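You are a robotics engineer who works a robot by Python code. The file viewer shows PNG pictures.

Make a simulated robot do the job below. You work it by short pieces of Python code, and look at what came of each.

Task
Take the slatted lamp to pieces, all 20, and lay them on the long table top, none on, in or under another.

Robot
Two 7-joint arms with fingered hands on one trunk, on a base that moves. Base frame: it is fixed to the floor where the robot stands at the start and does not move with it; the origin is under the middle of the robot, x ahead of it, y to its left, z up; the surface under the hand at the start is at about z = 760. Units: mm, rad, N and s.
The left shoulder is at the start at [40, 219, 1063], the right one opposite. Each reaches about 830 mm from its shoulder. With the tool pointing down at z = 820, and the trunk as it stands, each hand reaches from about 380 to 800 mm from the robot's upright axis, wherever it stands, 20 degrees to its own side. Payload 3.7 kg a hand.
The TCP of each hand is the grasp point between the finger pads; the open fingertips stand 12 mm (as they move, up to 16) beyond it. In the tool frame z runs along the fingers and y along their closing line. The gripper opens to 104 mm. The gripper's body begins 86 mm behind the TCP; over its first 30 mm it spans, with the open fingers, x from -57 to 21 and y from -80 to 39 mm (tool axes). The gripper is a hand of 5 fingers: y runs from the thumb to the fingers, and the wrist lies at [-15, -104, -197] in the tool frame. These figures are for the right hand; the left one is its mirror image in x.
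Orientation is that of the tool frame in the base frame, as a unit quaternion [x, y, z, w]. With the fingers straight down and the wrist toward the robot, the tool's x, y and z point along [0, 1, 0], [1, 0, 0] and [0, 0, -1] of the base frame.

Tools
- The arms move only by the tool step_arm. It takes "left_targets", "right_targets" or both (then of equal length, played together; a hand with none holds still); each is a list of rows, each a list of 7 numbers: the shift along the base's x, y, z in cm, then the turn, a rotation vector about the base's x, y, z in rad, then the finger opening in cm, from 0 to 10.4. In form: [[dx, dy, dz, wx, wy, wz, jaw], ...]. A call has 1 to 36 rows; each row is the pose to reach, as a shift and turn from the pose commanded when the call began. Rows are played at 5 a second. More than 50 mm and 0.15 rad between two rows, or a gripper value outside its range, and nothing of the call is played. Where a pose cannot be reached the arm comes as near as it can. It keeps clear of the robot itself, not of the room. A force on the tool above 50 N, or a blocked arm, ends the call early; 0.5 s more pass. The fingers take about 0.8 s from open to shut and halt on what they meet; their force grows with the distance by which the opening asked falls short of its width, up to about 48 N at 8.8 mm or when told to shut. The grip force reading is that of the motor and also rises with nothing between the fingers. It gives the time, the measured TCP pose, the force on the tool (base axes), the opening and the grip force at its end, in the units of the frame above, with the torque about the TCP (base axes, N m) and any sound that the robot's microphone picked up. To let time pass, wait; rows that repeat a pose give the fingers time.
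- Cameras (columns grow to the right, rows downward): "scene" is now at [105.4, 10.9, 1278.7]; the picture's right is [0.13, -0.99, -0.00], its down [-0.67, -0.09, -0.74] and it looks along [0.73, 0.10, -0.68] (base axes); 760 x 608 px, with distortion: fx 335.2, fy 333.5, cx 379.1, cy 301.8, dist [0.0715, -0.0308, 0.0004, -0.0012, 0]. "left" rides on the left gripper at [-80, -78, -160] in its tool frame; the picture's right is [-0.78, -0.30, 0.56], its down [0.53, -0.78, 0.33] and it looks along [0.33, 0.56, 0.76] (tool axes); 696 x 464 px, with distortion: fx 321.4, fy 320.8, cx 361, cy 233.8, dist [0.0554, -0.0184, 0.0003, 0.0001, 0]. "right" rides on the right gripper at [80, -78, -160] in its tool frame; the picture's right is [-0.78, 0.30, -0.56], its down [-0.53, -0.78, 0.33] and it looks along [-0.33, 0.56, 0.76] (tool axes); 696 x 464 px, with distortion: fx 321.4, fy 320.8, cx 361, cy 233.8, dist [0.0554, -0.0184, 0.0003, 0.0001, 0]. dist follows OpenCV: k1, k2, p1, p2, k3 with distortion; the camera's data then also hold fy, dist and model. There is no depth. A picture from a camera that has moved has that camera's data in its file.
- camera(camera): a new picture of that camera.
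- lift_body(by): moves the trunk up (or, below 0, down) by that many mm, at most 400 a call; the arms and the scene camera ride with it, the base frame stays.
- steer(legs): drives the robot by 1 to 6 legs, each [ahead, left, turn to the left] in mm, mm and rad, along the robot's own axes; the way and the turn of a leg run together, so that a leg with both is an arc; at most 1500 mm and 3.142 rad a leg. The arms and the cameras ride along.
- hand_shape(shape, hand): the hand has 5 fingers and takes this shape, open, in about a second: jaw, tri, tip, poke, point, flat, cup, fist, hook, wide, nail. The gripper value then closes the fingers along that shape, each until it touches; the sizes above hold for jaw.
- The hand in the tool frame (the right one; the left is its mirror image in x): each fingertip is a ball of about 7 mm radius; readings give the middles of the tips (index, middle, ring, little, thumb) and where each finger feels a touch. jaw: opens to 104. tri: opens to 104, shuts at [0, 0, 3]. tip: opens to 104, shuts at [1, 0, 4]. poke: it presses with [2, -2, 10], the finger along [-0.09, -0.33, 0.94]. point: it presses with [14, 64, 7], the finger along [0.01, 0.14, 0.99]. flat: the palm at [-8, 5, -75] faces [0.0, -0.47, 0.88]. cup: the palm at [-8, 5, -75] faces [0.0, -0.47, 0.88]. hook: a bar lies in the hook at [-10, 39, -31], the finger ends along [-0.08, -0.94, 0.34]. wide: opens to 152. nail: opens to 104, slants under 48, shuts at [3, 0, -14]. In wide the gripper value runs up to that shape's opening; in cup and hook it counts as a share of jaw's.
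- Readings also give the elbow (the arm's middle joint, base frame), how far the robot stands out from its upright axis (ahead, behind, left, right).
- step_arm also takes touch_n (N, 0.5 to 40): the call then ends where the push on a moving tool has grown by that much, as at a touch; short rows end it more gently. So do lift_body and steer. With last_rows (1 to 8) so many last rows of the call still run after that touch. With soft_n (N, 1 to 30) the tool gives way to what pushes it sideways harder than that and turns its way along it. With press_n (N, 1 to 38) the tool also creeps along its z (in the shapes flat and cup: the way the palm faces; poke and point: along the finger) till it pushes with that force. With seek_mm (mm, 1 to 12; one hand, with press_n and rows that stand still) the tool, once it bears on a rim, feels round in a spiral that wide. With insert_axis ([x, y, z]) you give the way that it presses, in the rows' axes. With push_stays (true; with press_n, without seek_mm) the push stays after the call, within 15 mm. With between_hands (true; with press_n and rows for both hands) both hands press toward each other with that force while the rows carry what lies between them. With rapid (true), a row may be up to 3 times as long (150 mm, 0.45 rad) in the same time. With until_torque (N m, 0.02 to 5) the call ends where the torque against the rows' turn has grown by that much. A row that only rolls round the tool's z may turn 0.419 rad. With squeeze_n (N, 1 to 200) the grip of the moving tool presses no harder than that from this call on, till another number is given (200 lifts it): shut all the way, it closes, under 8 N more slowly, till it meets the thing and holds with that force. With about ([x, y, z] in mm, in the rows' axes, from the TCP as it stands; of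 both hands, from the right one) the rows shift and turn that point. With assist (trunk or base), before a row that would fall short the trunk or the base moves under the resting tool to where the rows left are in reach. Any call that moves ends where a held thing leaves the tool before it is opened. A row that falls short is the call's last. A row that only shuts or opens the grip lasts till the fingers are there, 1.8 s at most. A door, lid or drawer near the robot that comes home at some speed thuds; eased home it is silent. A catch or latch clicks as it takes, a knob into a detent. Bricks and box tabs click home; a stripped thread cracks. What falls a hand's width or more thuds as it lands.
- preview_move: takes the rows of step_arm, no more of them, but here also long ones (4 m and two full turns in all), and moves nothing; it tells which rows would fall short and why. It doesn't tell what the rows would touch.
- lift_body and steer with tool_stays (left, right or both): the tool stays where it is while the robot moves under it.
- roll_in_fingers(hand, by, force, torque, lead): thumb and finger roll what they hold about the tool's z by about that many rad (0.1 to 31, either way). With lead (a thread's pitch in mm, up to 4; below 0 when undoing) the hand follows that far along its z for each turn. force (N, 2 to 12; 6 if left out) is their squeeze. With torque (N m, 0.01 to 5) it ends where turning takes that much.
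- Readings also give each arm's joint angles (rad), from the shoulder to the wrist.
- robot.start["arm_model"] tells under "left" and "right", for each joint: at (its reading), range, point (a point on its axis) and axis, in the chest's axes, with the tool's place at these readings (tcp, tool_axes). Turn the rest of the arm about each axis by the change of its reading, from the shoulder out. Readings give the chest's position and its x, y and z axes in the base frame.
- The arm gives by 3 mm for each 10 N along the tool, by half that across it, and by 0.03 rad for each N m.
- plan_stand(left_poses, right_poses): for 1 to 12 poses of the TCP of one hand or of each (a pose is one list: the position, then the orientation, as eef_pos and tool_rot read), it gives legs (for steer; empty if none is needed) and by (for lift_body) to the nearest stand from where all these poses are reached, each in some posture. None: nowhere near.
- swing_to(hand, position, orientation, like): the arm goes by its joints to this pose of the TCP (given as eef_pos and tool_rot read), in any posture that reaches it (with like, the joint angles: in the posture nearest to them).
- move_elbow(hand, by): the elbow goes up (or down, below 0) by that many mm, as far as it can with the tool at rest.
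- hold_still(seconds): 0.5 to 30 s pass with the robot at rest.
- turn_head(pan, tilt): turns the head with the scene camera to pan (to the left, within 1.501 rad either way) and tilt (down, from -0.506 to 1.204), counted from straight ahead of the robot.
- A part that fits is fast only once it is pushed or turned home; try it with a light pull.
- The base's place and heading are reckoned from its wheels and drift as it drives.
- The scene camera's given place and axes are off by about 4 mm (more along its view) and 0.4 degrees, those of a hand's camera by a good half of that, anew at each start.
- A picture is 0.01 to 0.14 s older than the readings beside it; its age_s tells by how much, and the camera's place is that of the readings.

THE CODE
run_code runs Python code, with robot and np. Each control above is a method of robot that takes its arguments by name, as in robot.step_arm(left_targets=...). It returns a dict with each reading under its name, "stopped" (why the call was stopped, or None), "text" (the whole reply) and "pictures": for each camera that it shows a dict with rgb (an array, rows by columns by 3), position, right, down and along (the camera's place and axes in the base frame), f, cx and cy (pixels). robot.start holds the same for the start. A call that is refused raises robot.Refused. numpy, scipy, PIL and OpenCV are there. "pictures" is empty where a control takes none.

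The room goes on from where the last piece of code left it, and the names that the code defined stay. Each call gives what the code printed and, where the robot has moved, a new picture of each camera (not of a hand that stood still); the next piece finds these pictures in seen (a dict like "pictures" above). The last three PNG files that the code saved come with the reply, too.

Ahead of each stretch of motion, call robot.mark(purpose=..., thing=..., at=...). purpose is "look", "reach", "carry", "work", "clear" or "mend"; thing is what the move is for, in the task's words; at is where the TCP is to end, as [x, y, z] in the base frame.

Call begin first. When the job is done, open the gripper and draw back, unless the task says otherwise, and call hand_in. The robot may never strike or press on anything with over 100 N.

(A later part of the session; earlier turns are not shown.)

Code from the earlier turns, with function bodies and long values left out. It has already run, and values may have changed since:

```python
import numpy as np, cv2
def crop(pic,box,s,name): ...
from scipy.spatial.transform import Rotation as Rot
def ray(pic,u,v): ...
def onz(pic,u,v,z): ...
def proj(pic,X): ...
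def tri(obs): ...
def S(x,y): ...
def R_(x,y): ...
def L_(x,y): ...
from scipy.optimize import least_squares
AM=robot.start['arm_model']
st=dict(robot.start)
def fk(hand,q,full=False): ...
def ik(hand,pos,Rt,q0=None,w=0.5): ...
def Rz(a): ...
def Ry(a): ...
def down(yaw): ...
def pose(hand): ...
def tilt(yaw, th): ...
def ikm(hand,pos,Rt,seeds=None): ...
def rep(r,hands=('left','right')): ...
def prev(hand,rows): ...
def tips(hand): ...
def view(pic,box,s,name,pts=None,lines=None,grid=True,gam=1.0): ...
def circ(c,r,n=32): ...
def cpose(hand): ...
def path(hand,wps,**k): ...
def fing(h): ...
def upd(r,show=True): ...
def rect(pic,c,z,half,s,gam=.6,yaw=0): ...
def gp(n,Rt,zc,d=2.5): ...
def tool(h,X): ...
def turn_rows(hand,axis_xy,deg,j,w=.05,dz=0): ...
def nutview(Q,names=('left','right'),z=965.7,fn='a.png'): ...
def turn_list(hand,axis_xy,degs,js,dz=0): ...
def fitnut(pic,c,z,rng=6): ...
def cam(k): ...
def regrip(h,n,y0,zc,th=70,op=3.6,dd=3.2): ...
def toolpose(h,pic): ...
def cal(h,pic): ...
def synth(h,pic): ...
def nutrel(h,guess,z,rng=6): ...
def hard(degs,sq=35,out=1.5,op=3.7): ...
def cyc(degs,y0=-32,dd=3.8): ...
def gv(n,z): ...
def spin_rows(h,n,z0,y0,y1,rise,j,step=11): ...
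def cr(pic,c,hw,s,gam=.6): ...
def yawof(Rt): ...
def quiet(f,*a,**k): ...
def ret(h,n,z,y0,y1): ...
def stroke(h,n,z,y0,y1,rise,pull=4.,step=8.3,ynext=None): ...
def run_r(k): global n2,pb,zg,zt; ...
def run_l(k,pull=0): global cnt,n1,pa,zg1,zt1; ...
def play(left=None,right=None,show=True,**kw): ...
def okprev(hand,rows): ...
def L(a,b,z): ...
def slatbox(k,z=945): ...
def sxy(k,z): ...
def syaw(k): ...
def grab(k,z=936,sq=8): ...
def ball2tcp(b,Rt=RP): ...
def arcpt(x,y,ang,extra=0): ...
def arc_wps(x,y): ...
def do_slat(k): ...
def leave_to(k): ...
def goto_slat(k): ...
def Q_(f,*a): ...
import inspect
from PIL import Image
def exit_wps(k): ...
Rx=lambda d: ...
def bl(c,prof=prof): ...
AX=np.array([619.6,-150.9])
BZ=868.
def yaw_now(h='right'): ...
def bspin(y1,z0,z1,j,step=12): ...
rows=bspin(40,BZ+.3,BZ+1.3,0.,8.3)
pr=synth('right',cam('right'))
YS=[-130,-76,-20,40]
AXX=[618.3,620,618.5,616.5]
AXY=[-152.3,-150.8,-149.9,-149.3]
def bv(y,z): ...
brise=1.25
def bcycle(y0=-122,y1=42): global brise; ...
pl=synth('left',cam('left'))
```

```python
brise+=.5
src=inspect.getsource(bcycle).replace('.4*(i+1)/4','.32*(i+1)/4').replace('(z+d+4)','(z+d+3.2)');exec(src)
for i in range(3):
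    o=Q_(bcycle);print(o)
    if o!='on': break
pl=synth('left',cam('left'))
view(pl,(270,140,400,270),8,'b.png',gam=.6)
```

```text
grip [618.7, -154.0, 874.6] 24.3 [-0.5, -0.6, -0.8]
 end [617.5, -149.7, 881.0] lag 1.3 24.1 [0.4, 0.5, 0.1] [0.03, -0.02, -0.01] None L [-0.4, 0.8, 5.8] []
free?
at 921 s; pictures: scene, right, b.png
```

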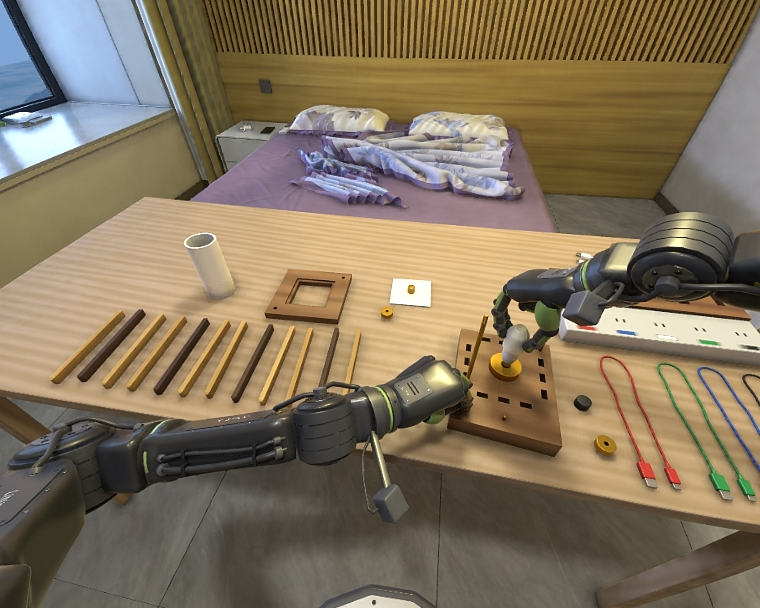

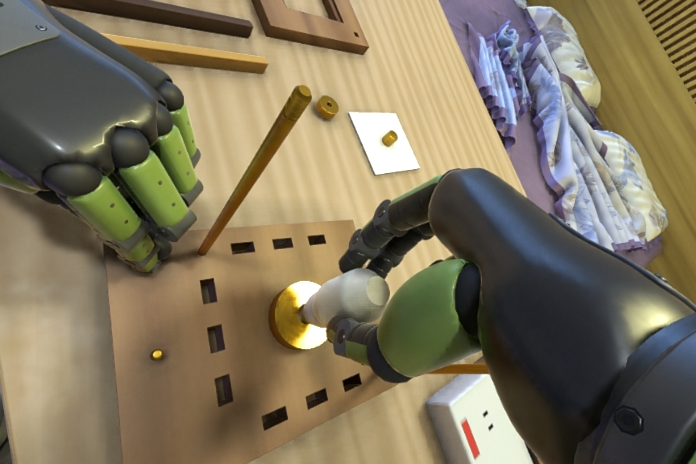

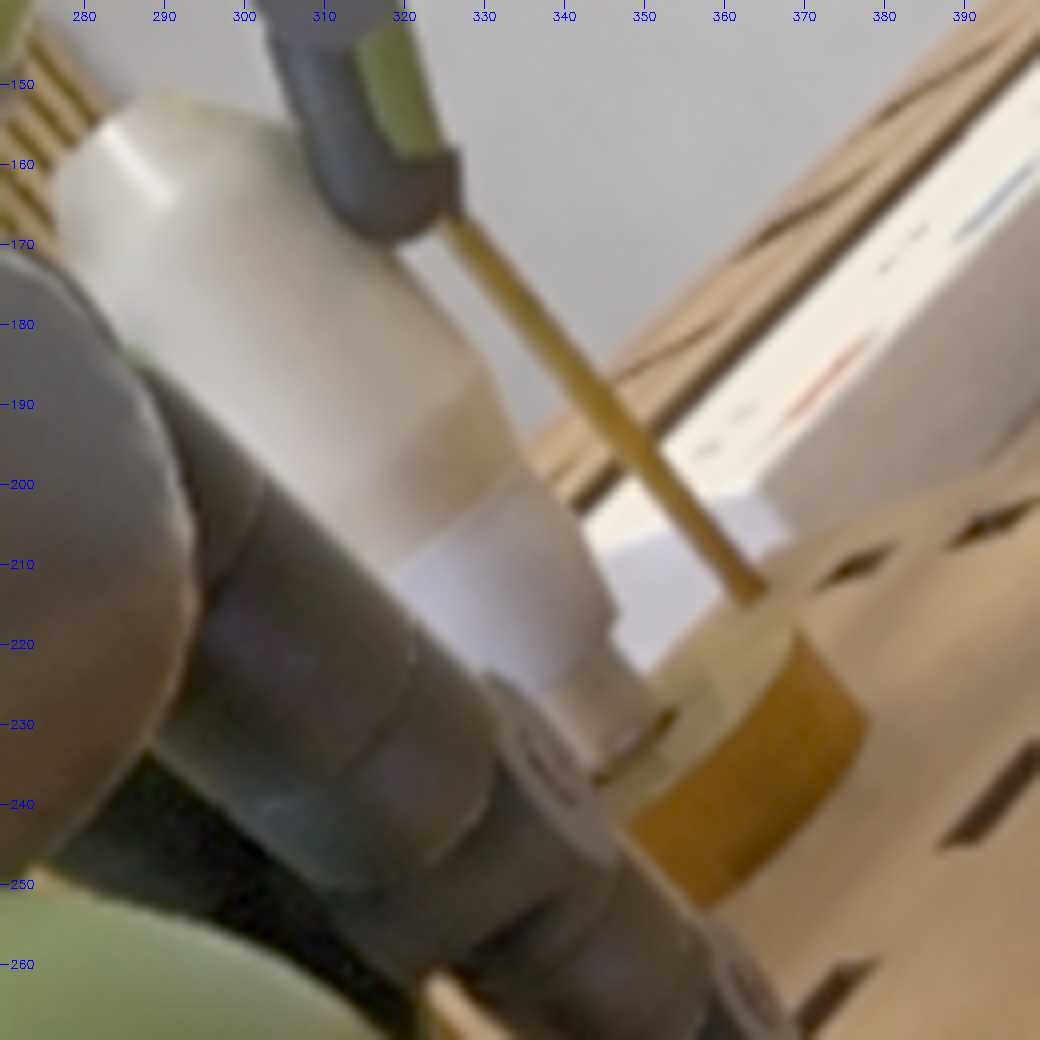

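```python
print(tilt(90,45)[:,2],tilt(90,45)[:,1])
def track(h,rows):
    m=AM[h];lo,hi=np.array(m['range']).T;q=np.array(st[h+'_joint angles']);p0,R0=cpose(h);out=[]
    for rw in rows:
        pos=p0+np.array(rw[:3])*10;Rt=Rot.from_rotvec(rw[3:6]).as_matrix()@R0;q0=q.copy();mid=(lo+hi)/2
        def f(q):
            p,r,pts=fk(h,q,True);return np.r_[p-pos,200*Rot.from_matrix(r@Rt.T).as_rotvec(),2*(q-q0),1*((q-mid)/(hi-lo)*2)**5]
        s=least_squares(f,np.clip(q0,lo+.001,hi-.001),bounds=(lo,hi));q=s.x
        out.append((q.copy(),np.linalg.norm(s.fun[:6]),np.abs(q-q0).max(),np.min(np.minimum(q-lo,hi-q))))
    return out
def bpt(x,y,yaw,th,al,extra=0):
    # grip centre for a bulb whose cap end rests at 68 mm ahead of (x,y), bulb axis al deg over the table
    Rt=tilt(yaw,th);d=Rt[:,2].copy();d[2]=0;d/=np.linalg.norm(d);a=np.radians(al)
    h=max(68*np.sin(a)+7*np.cos(a),24*np.sin(a)+16.5*np.cos(a))
    return np.array([x,y,760+h+extra])+d*68*(1-np.cos(a))-Rt@[0,-1.3,3.6]
for yaw,th in((90,50),(75,50),(60,50),(45,50),(20,50),(0,50)):
    Rt=tilt(yaw,th)
    wps=[([617,-150,950],None,0),([625,-30,950],down(42 if yaw>30 else 20),0),(bpt(590,35,yaw,th,90-th,35),Rt,0),(bpt(590,35,yaw,th,90-th,0),Rt,0),(bpt(590,35,yaw,th,0,0),Rt,0)]
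    rows=path('right',wps,v=34,rnd=20)
    o=track('right',rows)
    print(yaw,th,len(rows),'err',round(max(x[1] for x in o),1),'dq',round(max(x[2] for x in o),2),'marg',round(min(x[3] for x in o),2),o[-1][0].round(2),robot.preview_move(right_targets=rows[:36])['text'][:160])
```

```text
[ 0.71 -0.   -0.71] [0. 1. 0.]
90 50 19 err 7.9 dq 0.28 marg 0.0 [ 1.28  0.51 -1.72  2.11 -2.86  0.91 -3.  ] right hand would fall short: row 18, 19 (row 18: joint 5, 7 at its end (1 is at the shoulder); short by 10.0 mm and 0.0 rad; the last pose is in reach with the 
75 50 18 err 6.8 dq 0.27 marg 0.0 [ 1.96 -0.06 -2.42  2.09 -2.86  1.09 -1.85] right hand would fall short: row 17, 18 (row 17: joint 5 at its end (1 is at the shoulder); short by 22.0 mm and 0.0 rad; the last pose is in reach with the tru
60 50 17 err 0.0 dq 0.17 marg 0.15 [ 1.76 -0.01 -2.21  2.02 -2.72  1.38 -2.02] right hand would fall short: row 15, 16, 17 (row 15: the arm would meet the other arm; short by 7.0 mm and 0.0 rad; the last pose is in reach with the trunk mov
45 50 17 err 0.0 dq 0.17 marg 0.16 [ 1.75 -0.15 -2.18  1.88 -2.48  1.53 -1.91] right hand would fall short: row 15, 16, 17 (row 15: the arm would meet the other arm; short by 28.0 mm and 0.0 rad; the last pose is in reach with the trunk mo
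20 50 17 err 0.0 dq 0.25 marg 0.1 [ 1.69 -0.3  -2.13  1.56 -2.18  1.72 -1.83] right hand would fall short: row 15, 16, 17 (row 15: the arm would meet the other arm; short by 24.0 mm and 0.0 rad; the last pose is in reach with the trunk mo
0 50 17 err 0.0 dq 0.26 marg 0.0 [ 1.61 -0.4  -2.11  1.23 -2.01  1.86 -1.81] every row is in reach
right fingertips at the last pose, as now bent (base frame): [[608.0, 40.0, 769.0], [610.0, 29.0, 784.0], [586.0, 71.0, 840.0], [585.0, 67
at 921 s; pictures: scene
```

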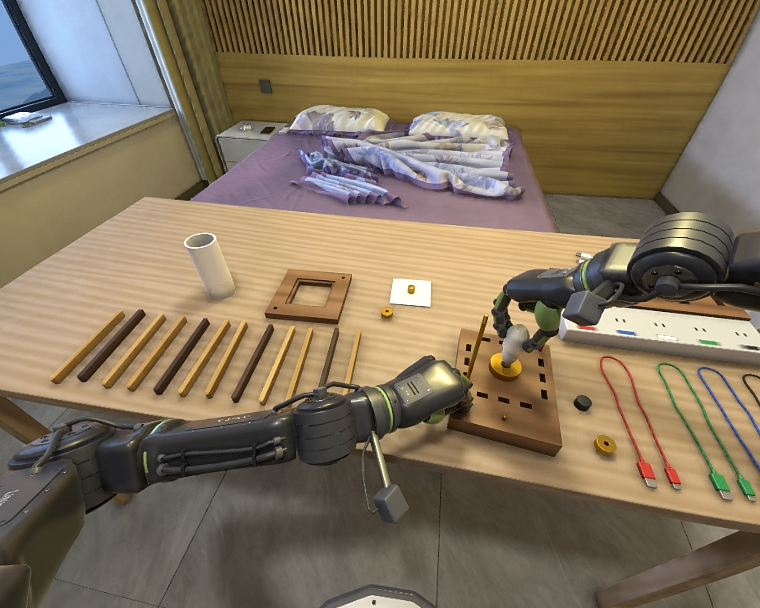

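```python
robot.mark(purpose='carry',thing='bulb of the lamp',at=[590,28,778])
p,Rt=cpose('right')
r=Q_(lambda:play(right=path('right',[(p+[0,0,16],None,0)],v=6,ease=False),touch_n=4,show=False));print(r['stopped'],r['right_eef_pos']);fing('right')
t=r.get('right_touch')
if not r['stopped'] and t and t[4] and t[0] and t[1]:
    pL=cpose('left')[0]
    lrows=path('left',[(pL+[-5,10,22],None,0),([490,20,870],None,3),([420,330,885],down(-45)@Rx(-25),7)],v=44,rnd=25)
    rrows=path('right',[([617,-150,950],None,0),([630,-95,952],None,0)],v=13,rnd=20)
    print(len(lrows),len(rrows))
    n=max(len(lrows),len(rrows));lrows+= [lrows[-1]]*(n-len(lrows));rrows+=[rrows[-1]]*(n-len(rrows))
    tx=robot.preview_move(left_targets=lrows,right_targets=rrows)['text'];print(tx[:600])
```

```text
None [616.9, -149.6, 897.3]
    right F [-0.3, -0.3, -0.9] T [0.05, 0.02, 0.01] [[8.7, 16.3, 4.7], [-9.3, 18.6, 3.6], [-0.4, -21.1, 3.3]] [[5.9, 12.1, 4.1], [-6.8, 13.9, 5.2], None, None, [-1.1, -15.5, 3.0]]
13 11
left hand would fall short: row 5, 6, 7, 8, 9, 10, 11, 12, 13 (row 5: joint 4 at its end (1 is at the shoulder); short by 31.0 mm and 0.017 rad; another posture of the arm reaches the last pose; with assist the robot looks for a place from which the rows are in reach)
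left fingertips at the last pose, as now bent (base frame): [[419.0, 326.0, 885.0], [409.0, 354.0, 934.0], [416.0, 369.0, 939.0], [421.0, 379.0, 944.0], [427.0, 333.0, 888.0]]
right fingertips at the last pose, as now bent (base frame): [[636.0, -78.0, 948.0], [650.0, -90.0, 948.0], [644.0, -117.0, 1017.0], [650.0, -127.0, 1022.0
at 922 s; pictures: scene, right
```

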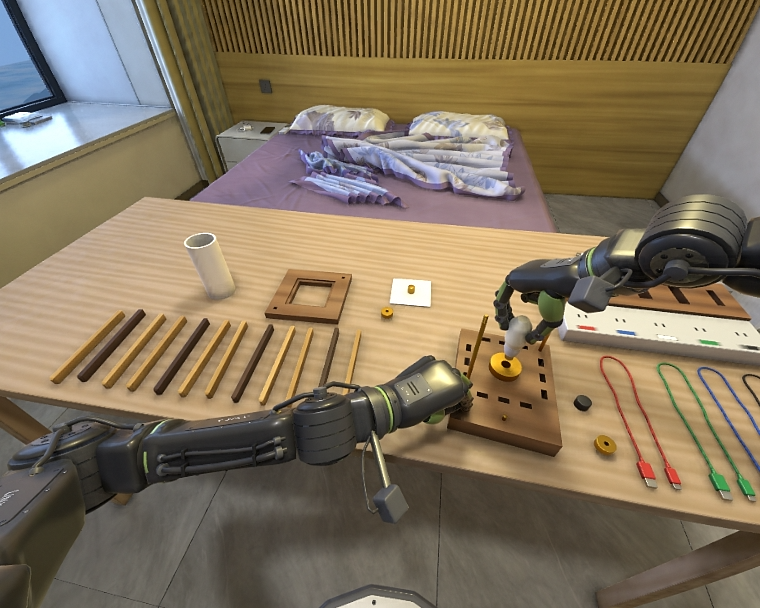

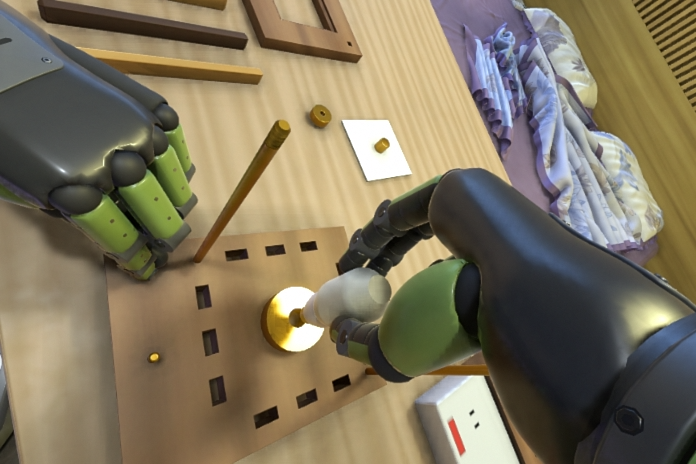

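```python
pL=cpose('left')[0]
lrows=path('left',[(pL+[-3,10,22],None,0),([545,20,870],None,3),([570,250,920],down(-50)@Rx(-25),6),([500,500,960],down(-25)@Rx(-10),8)],v=46,rnd=30)
rrows=path('right',[([617,-150,950],None,0),([632,-20,952],None,0)],v=14,rnd=20)
print(len(lrows),len(rrows))
n=max(len(lrows),len(rrows));lrows+= [lrows[-1]]*(n-len(lrows));rrows+=[rrows[-1]]*(n-len(rrows))
tx=robot.preview_move(left_targets=lrows,right_targets=rrows)['text'];print(tx[:200])
if tx.startswith('every row is in reach'):
    r=Q_(lambda:play(left=lrows,right=rrows,show=False));print(r['stopped'],r['left_eef_pos'],r['right_eef_pos'],r['right_finger_force'],r['right_joint angles']);fing('right')
    yaw,th,X,Y=60,50,590,30;Rt=tilt(yaw,th)
    wps=[(bpt(X,Y,yaw,th,40,40),Rt,0),(bpt(X,Y,yaw,th,40,0),Rt,0),(bpt(X,Y,yaw,th,0,0),Rt,0)]
    print(robot.preview_move(right_targets=path('right',wps,v=25,rnd=10))['text'][:500])
```

```text
16 16
every row is in reach
left fingertips at the last pose, as now bent (base frame): [[500.0, 496.0, 959.0], [493.0, 513.0, 1014.0], [496.0, 529.0, 1020.0], [499.0, 540.0, 1026.0], [505.0, 505.0, 963.0]]

None [499.1, 498.6, 962.9] [631.9, -20.8, 951.9] 8.4 [2.168, 0.504, -2.016, 1.798, -1.426, 0.771, -2.574]
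    right F [-0.3, 0.1, -1.0] T [-0.01, 0.01, 0.01] [[8.7, 16.3, 4.7], [-9.3, 18.6, 3.6], [0.2, -21.5, 3.2]] [[6.7, 11.7, 3.7], [-7.2, 13.9, 3.4], None, None, [-0.5, -16.2, 3.1]]
every row is in reach
right fingertips at the last pose, as now bent (base frame): [[594.0, 47.0, 769.0], [606.0, 44.0, 783.0], [557.0, 45.0, 840.0], [560.0, 41.0, 852.0], [580.0, 12.0, 777.0]]
at 927 s; pictures: scene, right, left
```

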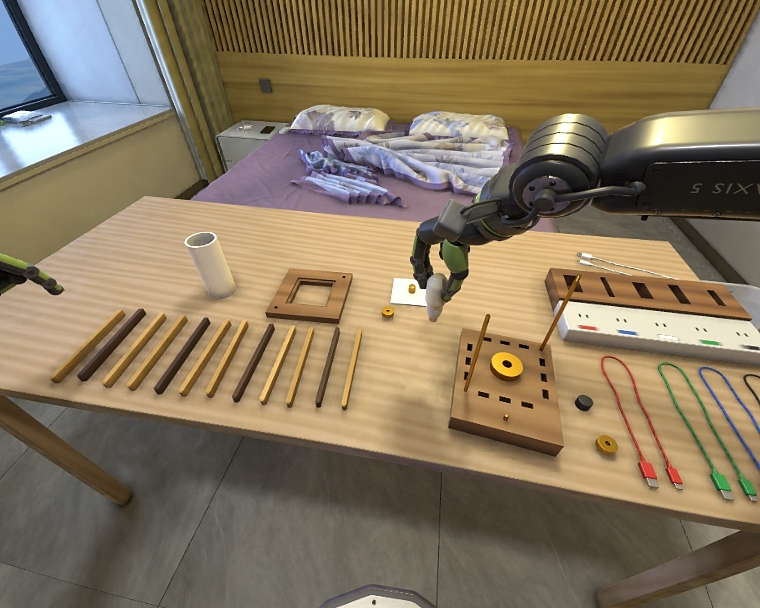

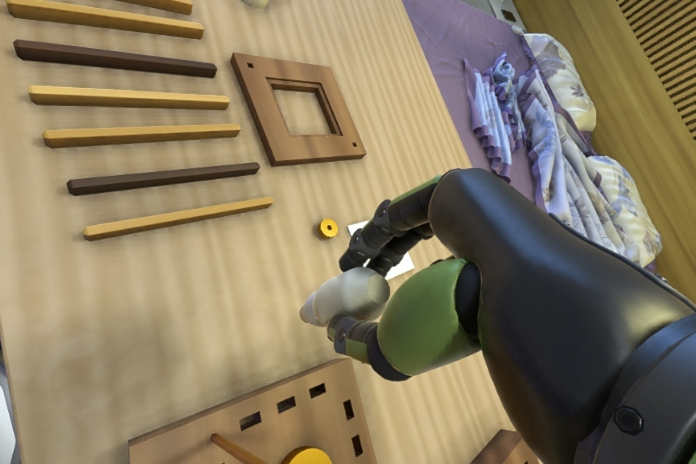

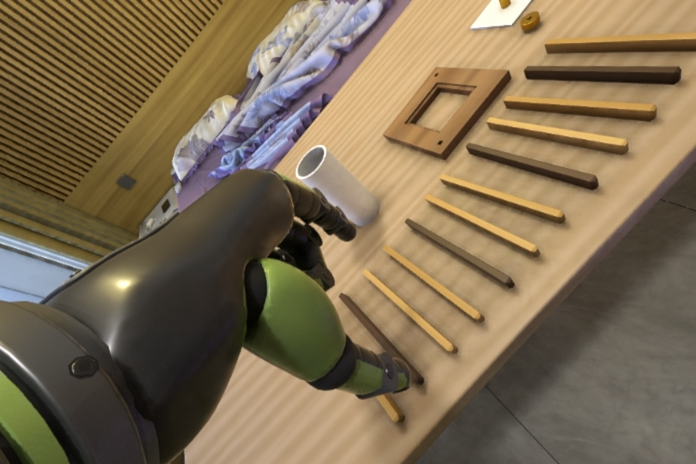

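```python
robot.mark(purpose='carry',thing='bulb of the lamp',at=list(bpt(X,Y,yaw,th,5)))
Rt=tilt(yaw,th)
rows=path('right',[(bpt(X,Y,yaw,th,40,42),Rt,0),(bpt(X,Y,yaw,th,40,9),Rt,0)],v=22,w=.11,rnd=14)
r=Q_(lambda:play(right=rows,show=False));print(r['stopped'],r['right_eef_pos'],r['right_joint angles']);fing('right')
t=r.get('right_touch')
if not r['stopped'] and t and t[4] and t[0]:
    rows=path('right',[(bpt(X,Y,yaw,th,a),Rt,0) for a in (40,33,26,19,12,8)],v=6,rnd=0)
    r=Q_(lambda:play(right=rows,squeeze_n=6,touch_n=6,show=False));print(r['stopped'],r['right_eef_pos'],bpt(X,Y,yaw,th,8),r['right_joint angles'],r['right_finger_gap']);fing('right')
ps=cam('scene');pr=synth('right',cam('right'))
view(ps,(360,320,480,430),8,'a.png',gam=.9)
view(pr,(250,180,470,400),4,'b.png',gam=.8)
```

```text
None [601.5, 23.6, 819.9] [1.854, 0.089, -2.15, 2.086, -2.651, 1.337, -2.093]
    right F [0.0, 0.2, -0.8] T [0.0, 0.01, 0.0] [[8.7, 16.3, 4.7], [-9.3, 18.6, 3.6], [0.2, -21.5, 3.2]] [[5.4, 11.7, 4.0], [-7.1, 13.9, 4.2], None, None, [-0.5, -15.3, 3.2]]

None [589.1, 30.9, 783.1] [588.83  32.17 781.99] [1.765, 0.028, -2.203, 2.058, -2.726, 1.391, -2.03] 23.8
    right F [0.1, 0.4, 0.9] T [-0.01, -0.11, 0.01] [[8.7, 16.3, 4.7], [-8.9, 19.7, 3.3], [0.1, -22.1, 3.7]] [[6.0, 11.8, 2.5], [-6.6, 14.6, 4.2], None, None, [0.1, -16.5, 2.3]]
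at 932 s; pictures: scene, right, a.png, b.png
```

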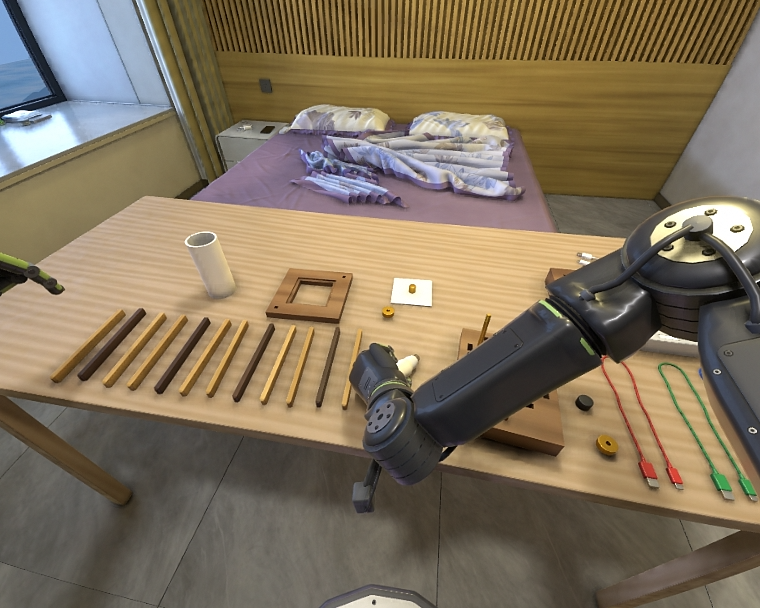

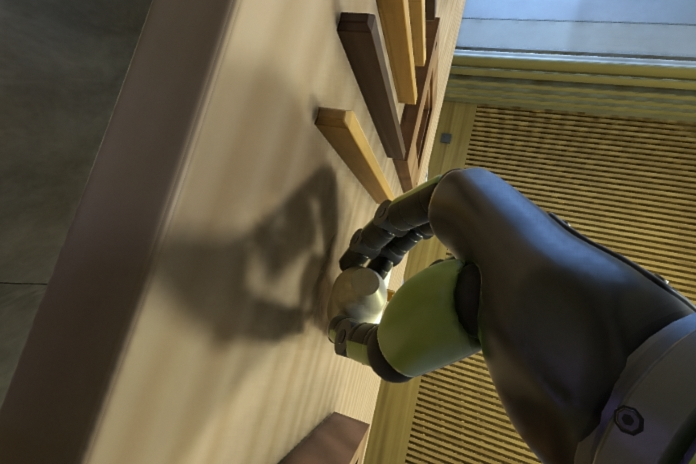

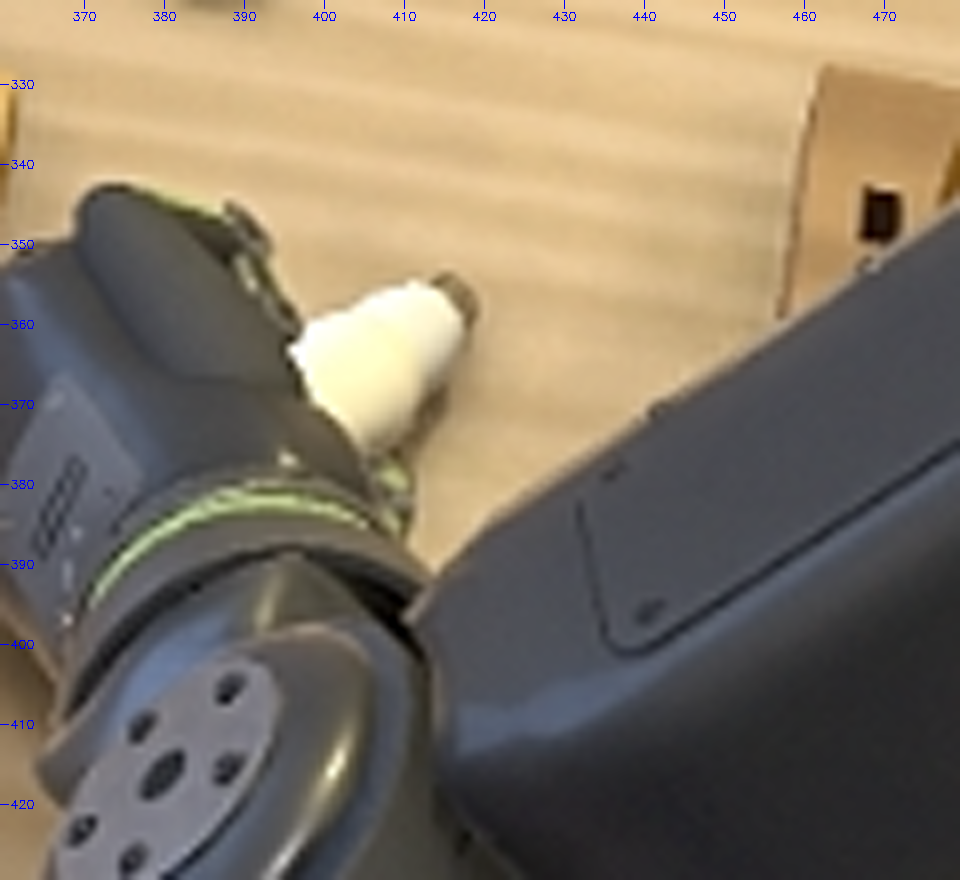

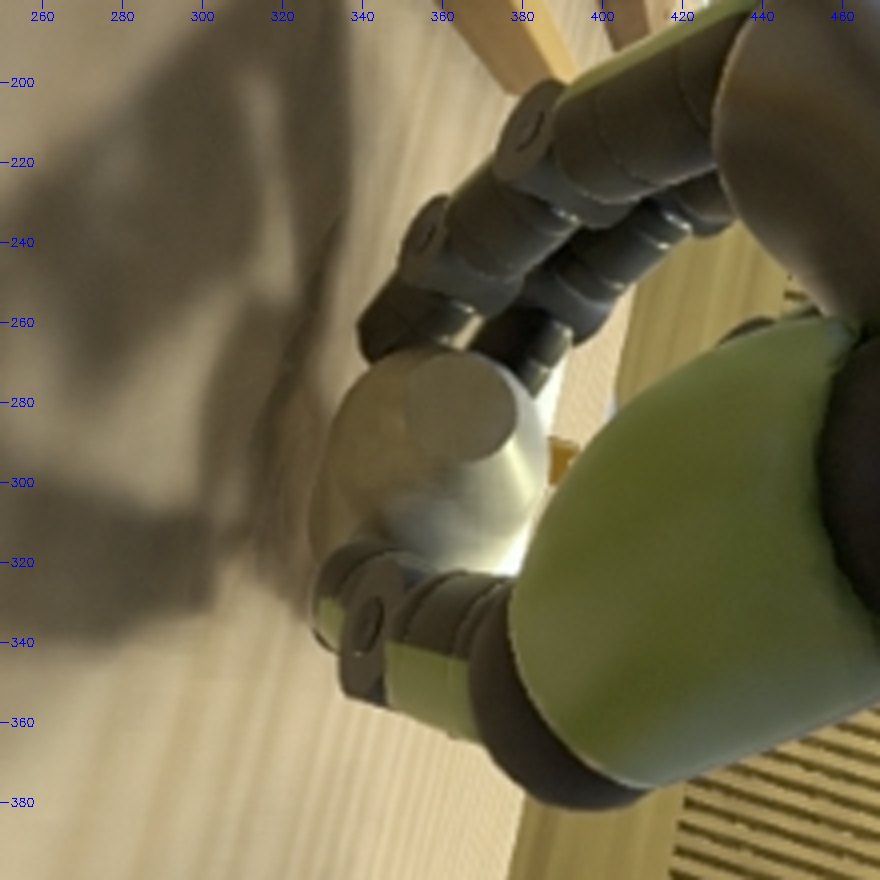

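```python
p,Rm=pose('right');gc=p+Rm@[0,-1.3,3.6];d=np.array([np.cos(np.radians(-30)),np.sin(np.radians(-30)),0]);print(gc)
def bulb_lines(gc,al,yw=-30):
    a=np.radians(al);d=np.array([np.cos(np.radians(yw)),np.sin(np.radians(yw)),0]);ax=d*np.cos(a)-np.array([0,0,np.sin(a)]);u=np.cross([0,0,1],d);v=np.cross(ax,u)
    return [[gc+ax*s+r*(u*np.cos(t)+v*np.sin(t)) for t in np.linspace(0,2*np.pi,25)] for s,r in((-20,8.5),(-8,16),(24,16.5),(56,8),(68,7))]
ims=[]
for al in (12,20,28):
    view(pr,(310,250,410,350),5,'t.png',lines=bulb_lines(gc,al),gam=.7);a=np.array(Image.open('t.png'))
    view(ps,(385,340,435,390),10,'t.png',lines=bulb_lines(gc,al),gam=1);ims.append(np.vstack([a,np.array(Image.open('t.png'))]))
Image.fromarray(np.hstack(ims)).save('a.png')
```

```text
[590.84  28.39 780.79]
at 932 s; pictures: t.png, a.png
```

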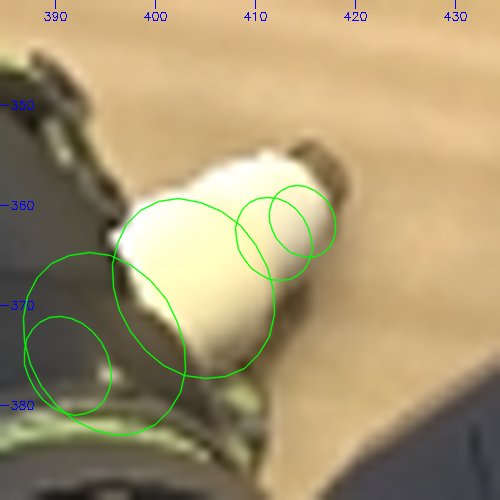

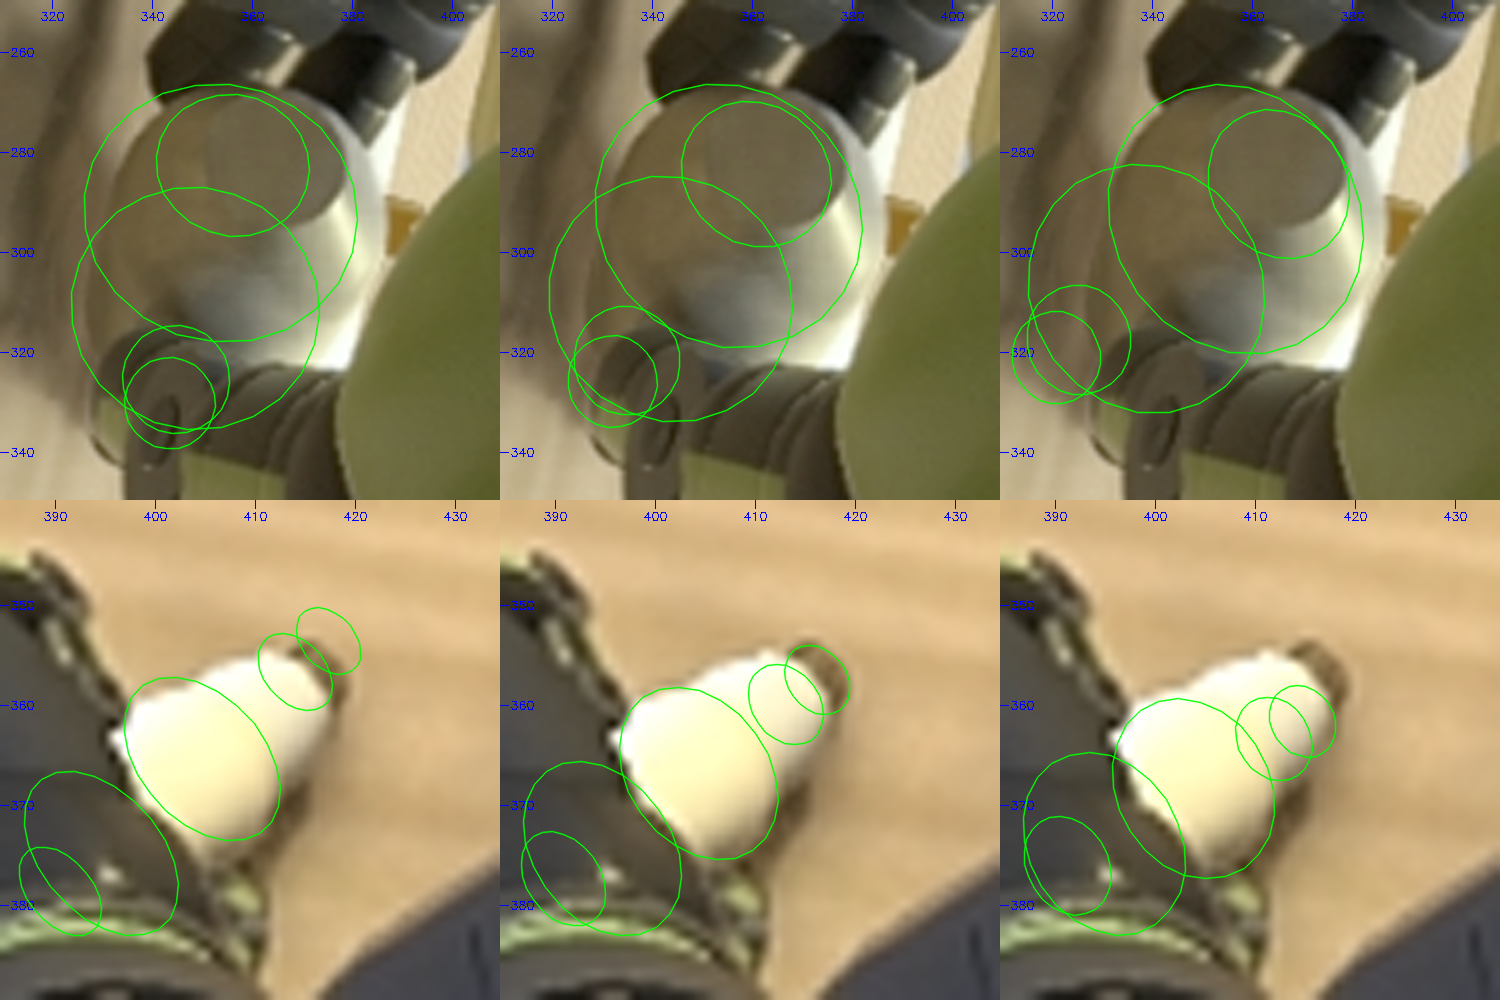

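```python
rows=[[*(-d[:2]*.035*i),-.11*i,0,0,0,0] for i in range(1,7)]
r=Q_(lambda:play(right=rows,touch_n=3.5,show=False));print(r['stopped'],r['right_eef_pos'],r['right_finger_gap']);fing('right')
ps=cam('scene');pr=synth('right',cam('right'))
p,Rm=pose('right');gc=p+Rm@[0,-1.3,3.6]+[0,0,3];print(gc)
ims=[]
for al in (0,6,12):
    view(pr,(310,250,410,350),5,'t.png',lines=bulb_lines(gc,al),gam=.7);a=np.array(Image.open('t.png'))
    view(ps,(385,340,435,390),10,'t.png',lines=bulb_lines(gc,al),gam=1);ims.append(np.vstack([a,np.array(Image.open('t.png'))]))
Image.fromarray(np.hstack(ims)).save('a.png')
view(pr,(250,180,470,400),4,'t.png',gam=.7)
```

```text
stopped in row 6 (right hand): the force on the tool changed by as much as was asked; the commanded pose now lies on the row's line, as far along as the tool got [586.8, 32.4, 778.9] 24.2
    right F [0.2, 0.5, 1.2] T [-0.06, -0.01, -0.04] [[8.7, 16.3, 4.7], [-8.9, 19.7, 3.3], [0.1, -22.1, 3.7]] [[6.0, 12.0, 3.1], [-6.2, 14.5, 4.3], None, None, [-1.8, -15.5, 3.1]]
[588.54  29.89 779.59]
at 934 s; pictures: scene, right, a.png, t.png
```

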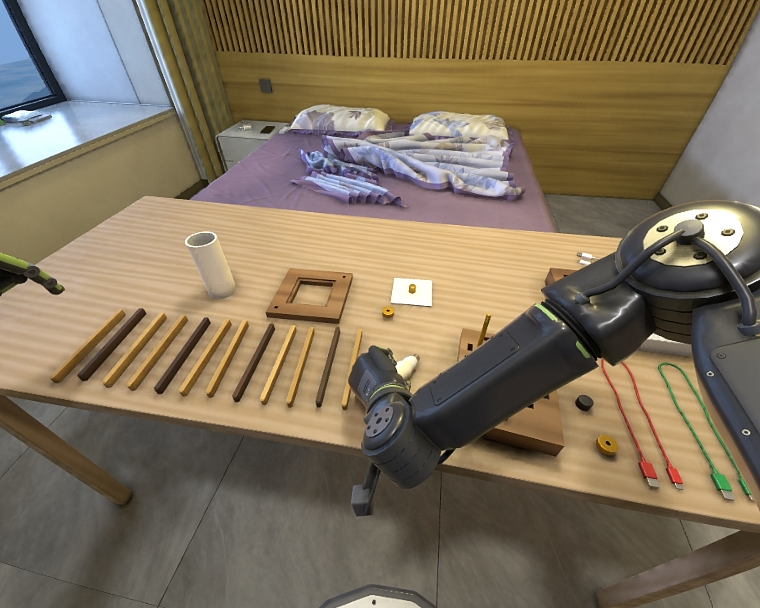

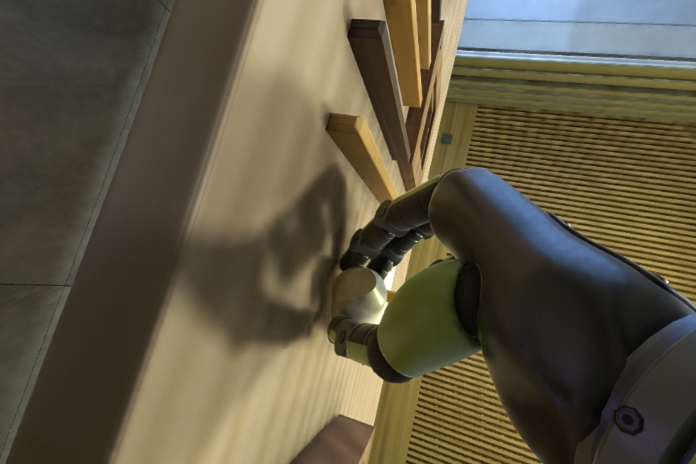

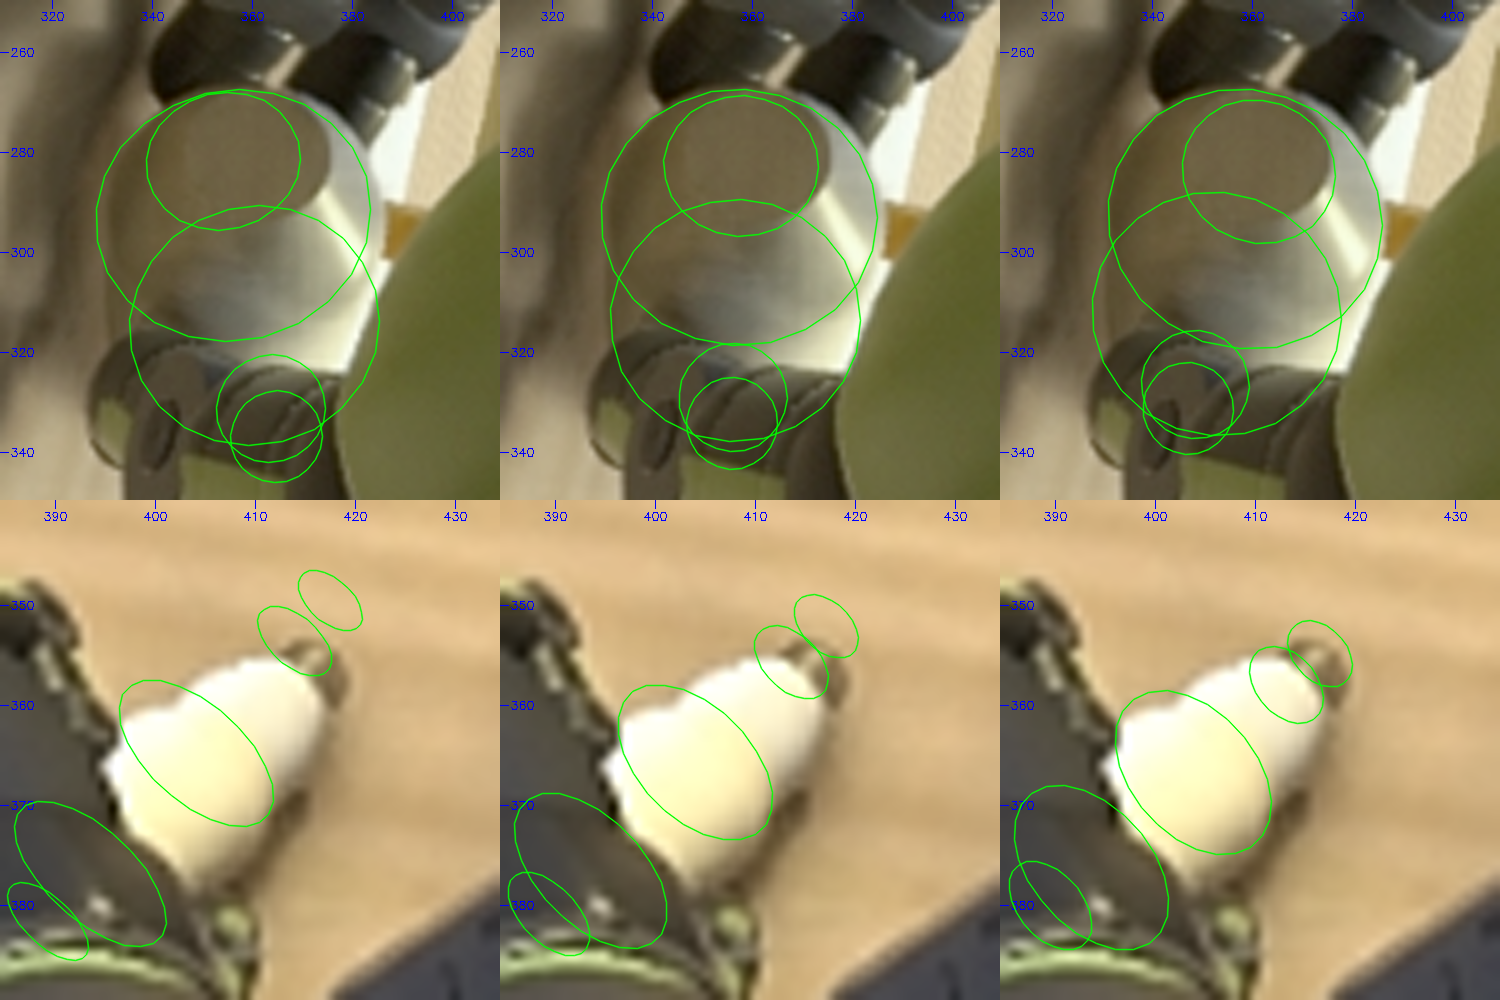

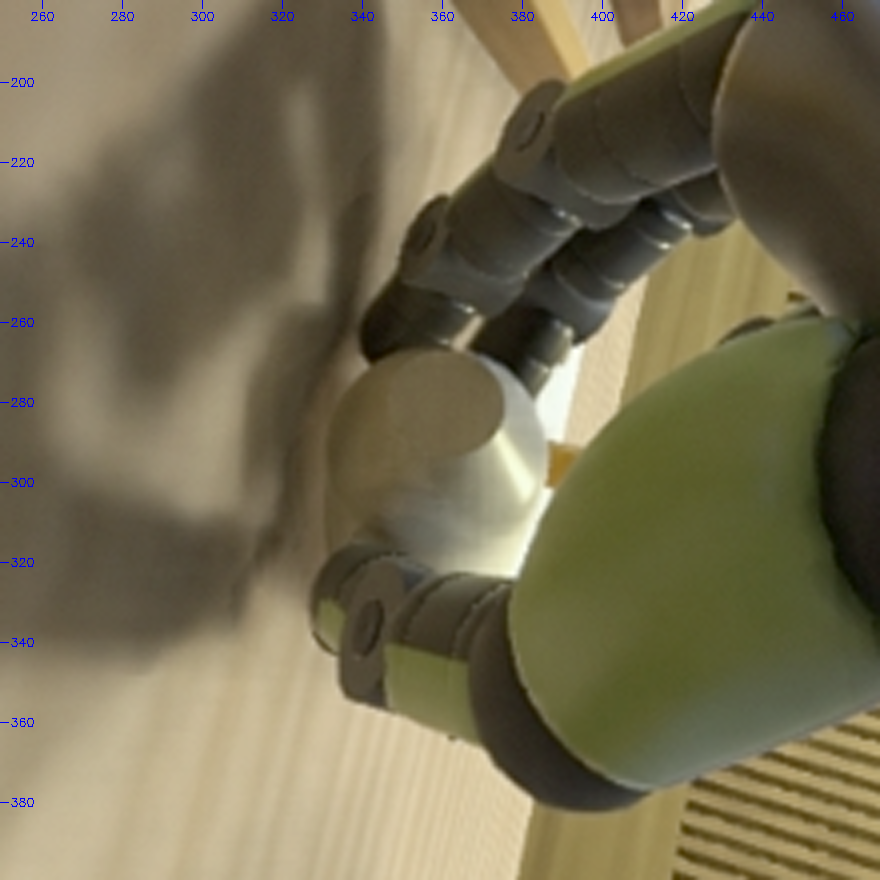

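```python
robot.mark(purpose='clear',thing='bulb of the lamp',at=[570,40,860])
r=Q_(lambda:play(right=[[0,0,0,0,0,0,j] for j in (2.4,2.7,3.0,3.3,3.6,3.9,4.2)],show=False));print(r['stopped'],r['right_eef_pos'],r['right_finger_gap'],[l for l in r['text'].split('\n') if 'heard' in l]);fing('right')
pr=synth('right',cam('right'));ps=cam('scene')
view(pr,(250,180,470,400),4,'t.png',gam=.7);view(ps,(360,320,480,430),8,'a.png',gam=.9)
```

```text
None [586.9, 32.3, 778.6] 41.5 []
    right F [-0.1, 0.3, 0.4] T [-0.02, -0.01, -0.01] [[9.8, 28.2, 4.3], [-8.9, 27.9, 4.1], [-0.5, -28.2, 3.6]] None
at 937 s; pictures: scene, right, t.png, a.png
```

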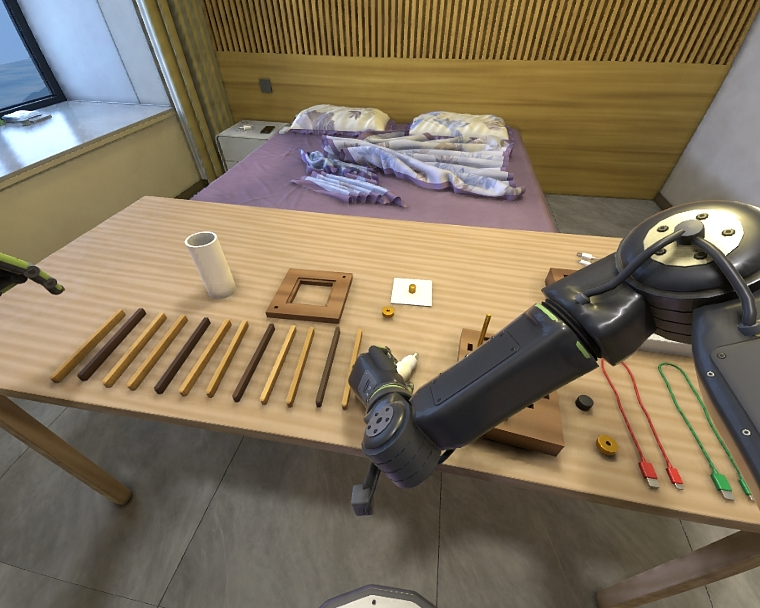

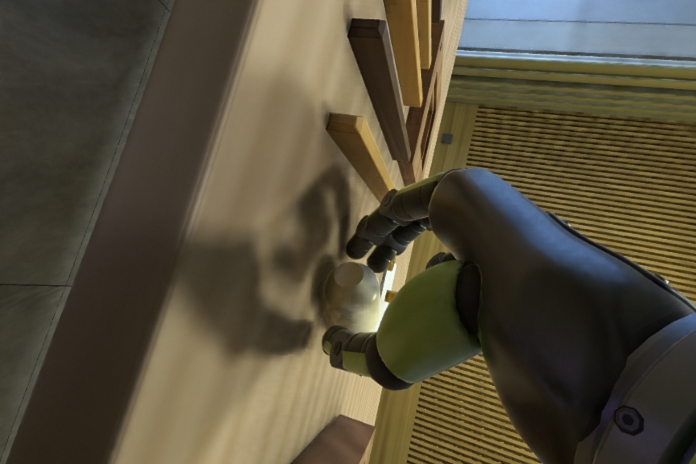

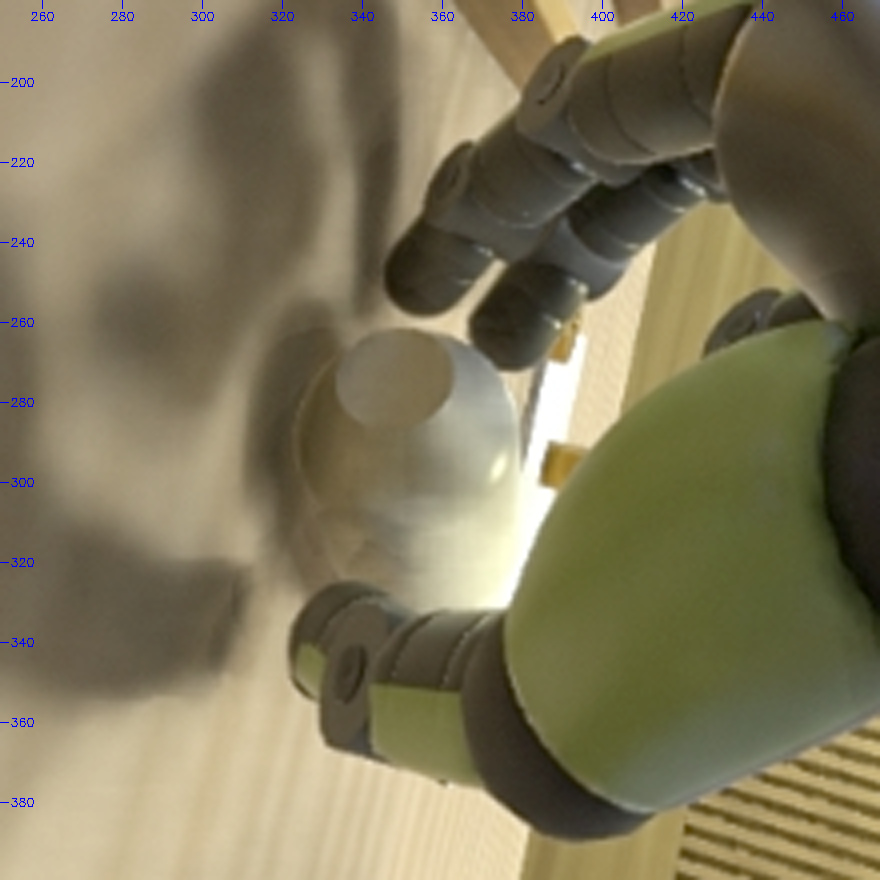

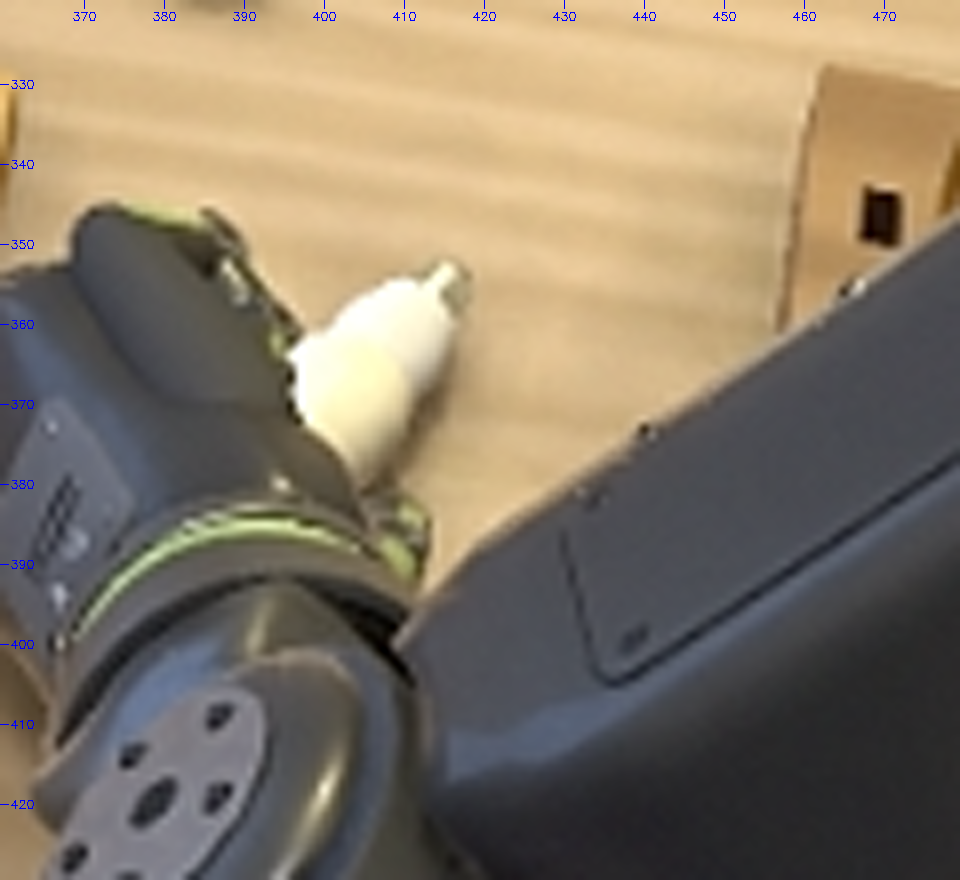

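```python
robot.mark(purpose='clear',thing='bulb of the lamp',at=[540,-430,985])
p,Rm=cpose('right')
r1=[[0,0,.1,0,0,0,4.9],[0,0,.6,0,0,0,5.4]]
rows=path('right',[(p+[-4,3,50],None,5.6),([595,25,1005],tilt(40,15),7),([575,-200,1012],down(15),8),([540,-430,985],down(0),8)],v=40,rnd=25,start=(p+[0,0,6],Rm),j0=5.4)
rows=r1+[[a[0],a[1],a[2]+.6]+a[3:] for a in rows]
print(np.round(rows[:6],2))
if okprev('right',rows):
    r=Q_(lambda:play(right=rows,show=False));print(r['stopped'],r['right_eef_pos'],r['right_finger_gap'],r['left_finger_gap'],[l for l in r['text'].split('\n') if 'heard' in l])
ps=cam('scene');Image.fromarray(ps['rgb'][190:540]).resize((1520,700),Image.BICUBIC).save('sc.png')
rect_src=inspect.getsource(rect);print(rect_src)
```

```text
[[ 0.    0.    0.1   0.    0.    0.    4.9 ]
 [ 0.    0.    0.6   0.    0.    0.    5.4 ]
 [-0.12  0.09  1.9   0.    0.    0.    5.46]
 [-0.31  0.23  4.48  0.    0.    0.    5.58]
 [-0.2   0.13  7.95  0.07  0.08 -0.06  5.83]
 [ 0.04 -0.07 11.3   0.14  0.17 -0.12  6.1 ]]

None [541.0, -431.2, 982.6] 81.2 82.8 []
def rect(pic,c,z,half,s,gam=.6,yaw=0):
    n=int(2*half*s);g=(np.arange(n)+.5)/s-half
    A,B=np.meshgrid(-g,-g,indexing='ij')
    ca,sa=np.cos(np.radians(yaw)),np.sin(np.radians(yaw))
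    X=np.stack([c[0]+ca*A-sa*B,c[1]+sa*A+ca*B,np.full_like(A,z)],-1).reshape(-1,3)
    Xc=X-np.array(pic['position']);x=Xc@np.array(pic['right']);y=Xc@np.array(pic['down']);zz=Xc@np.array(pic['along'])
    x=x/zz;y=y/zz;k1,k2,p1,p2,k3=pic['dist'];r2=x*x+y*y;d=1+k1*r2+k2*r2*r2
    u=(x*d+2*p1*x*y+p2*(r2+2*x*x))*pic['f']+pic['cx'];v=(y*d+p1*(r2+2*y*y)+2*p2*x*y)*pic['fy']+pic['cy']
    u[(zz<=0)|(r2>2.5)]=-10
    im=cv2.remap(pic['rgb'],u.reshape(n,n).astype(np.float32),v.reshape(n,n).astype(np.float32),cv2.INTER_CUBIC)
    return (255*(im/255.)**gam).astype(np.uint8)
at 942 s; pictures: scene, right, sc.png
```

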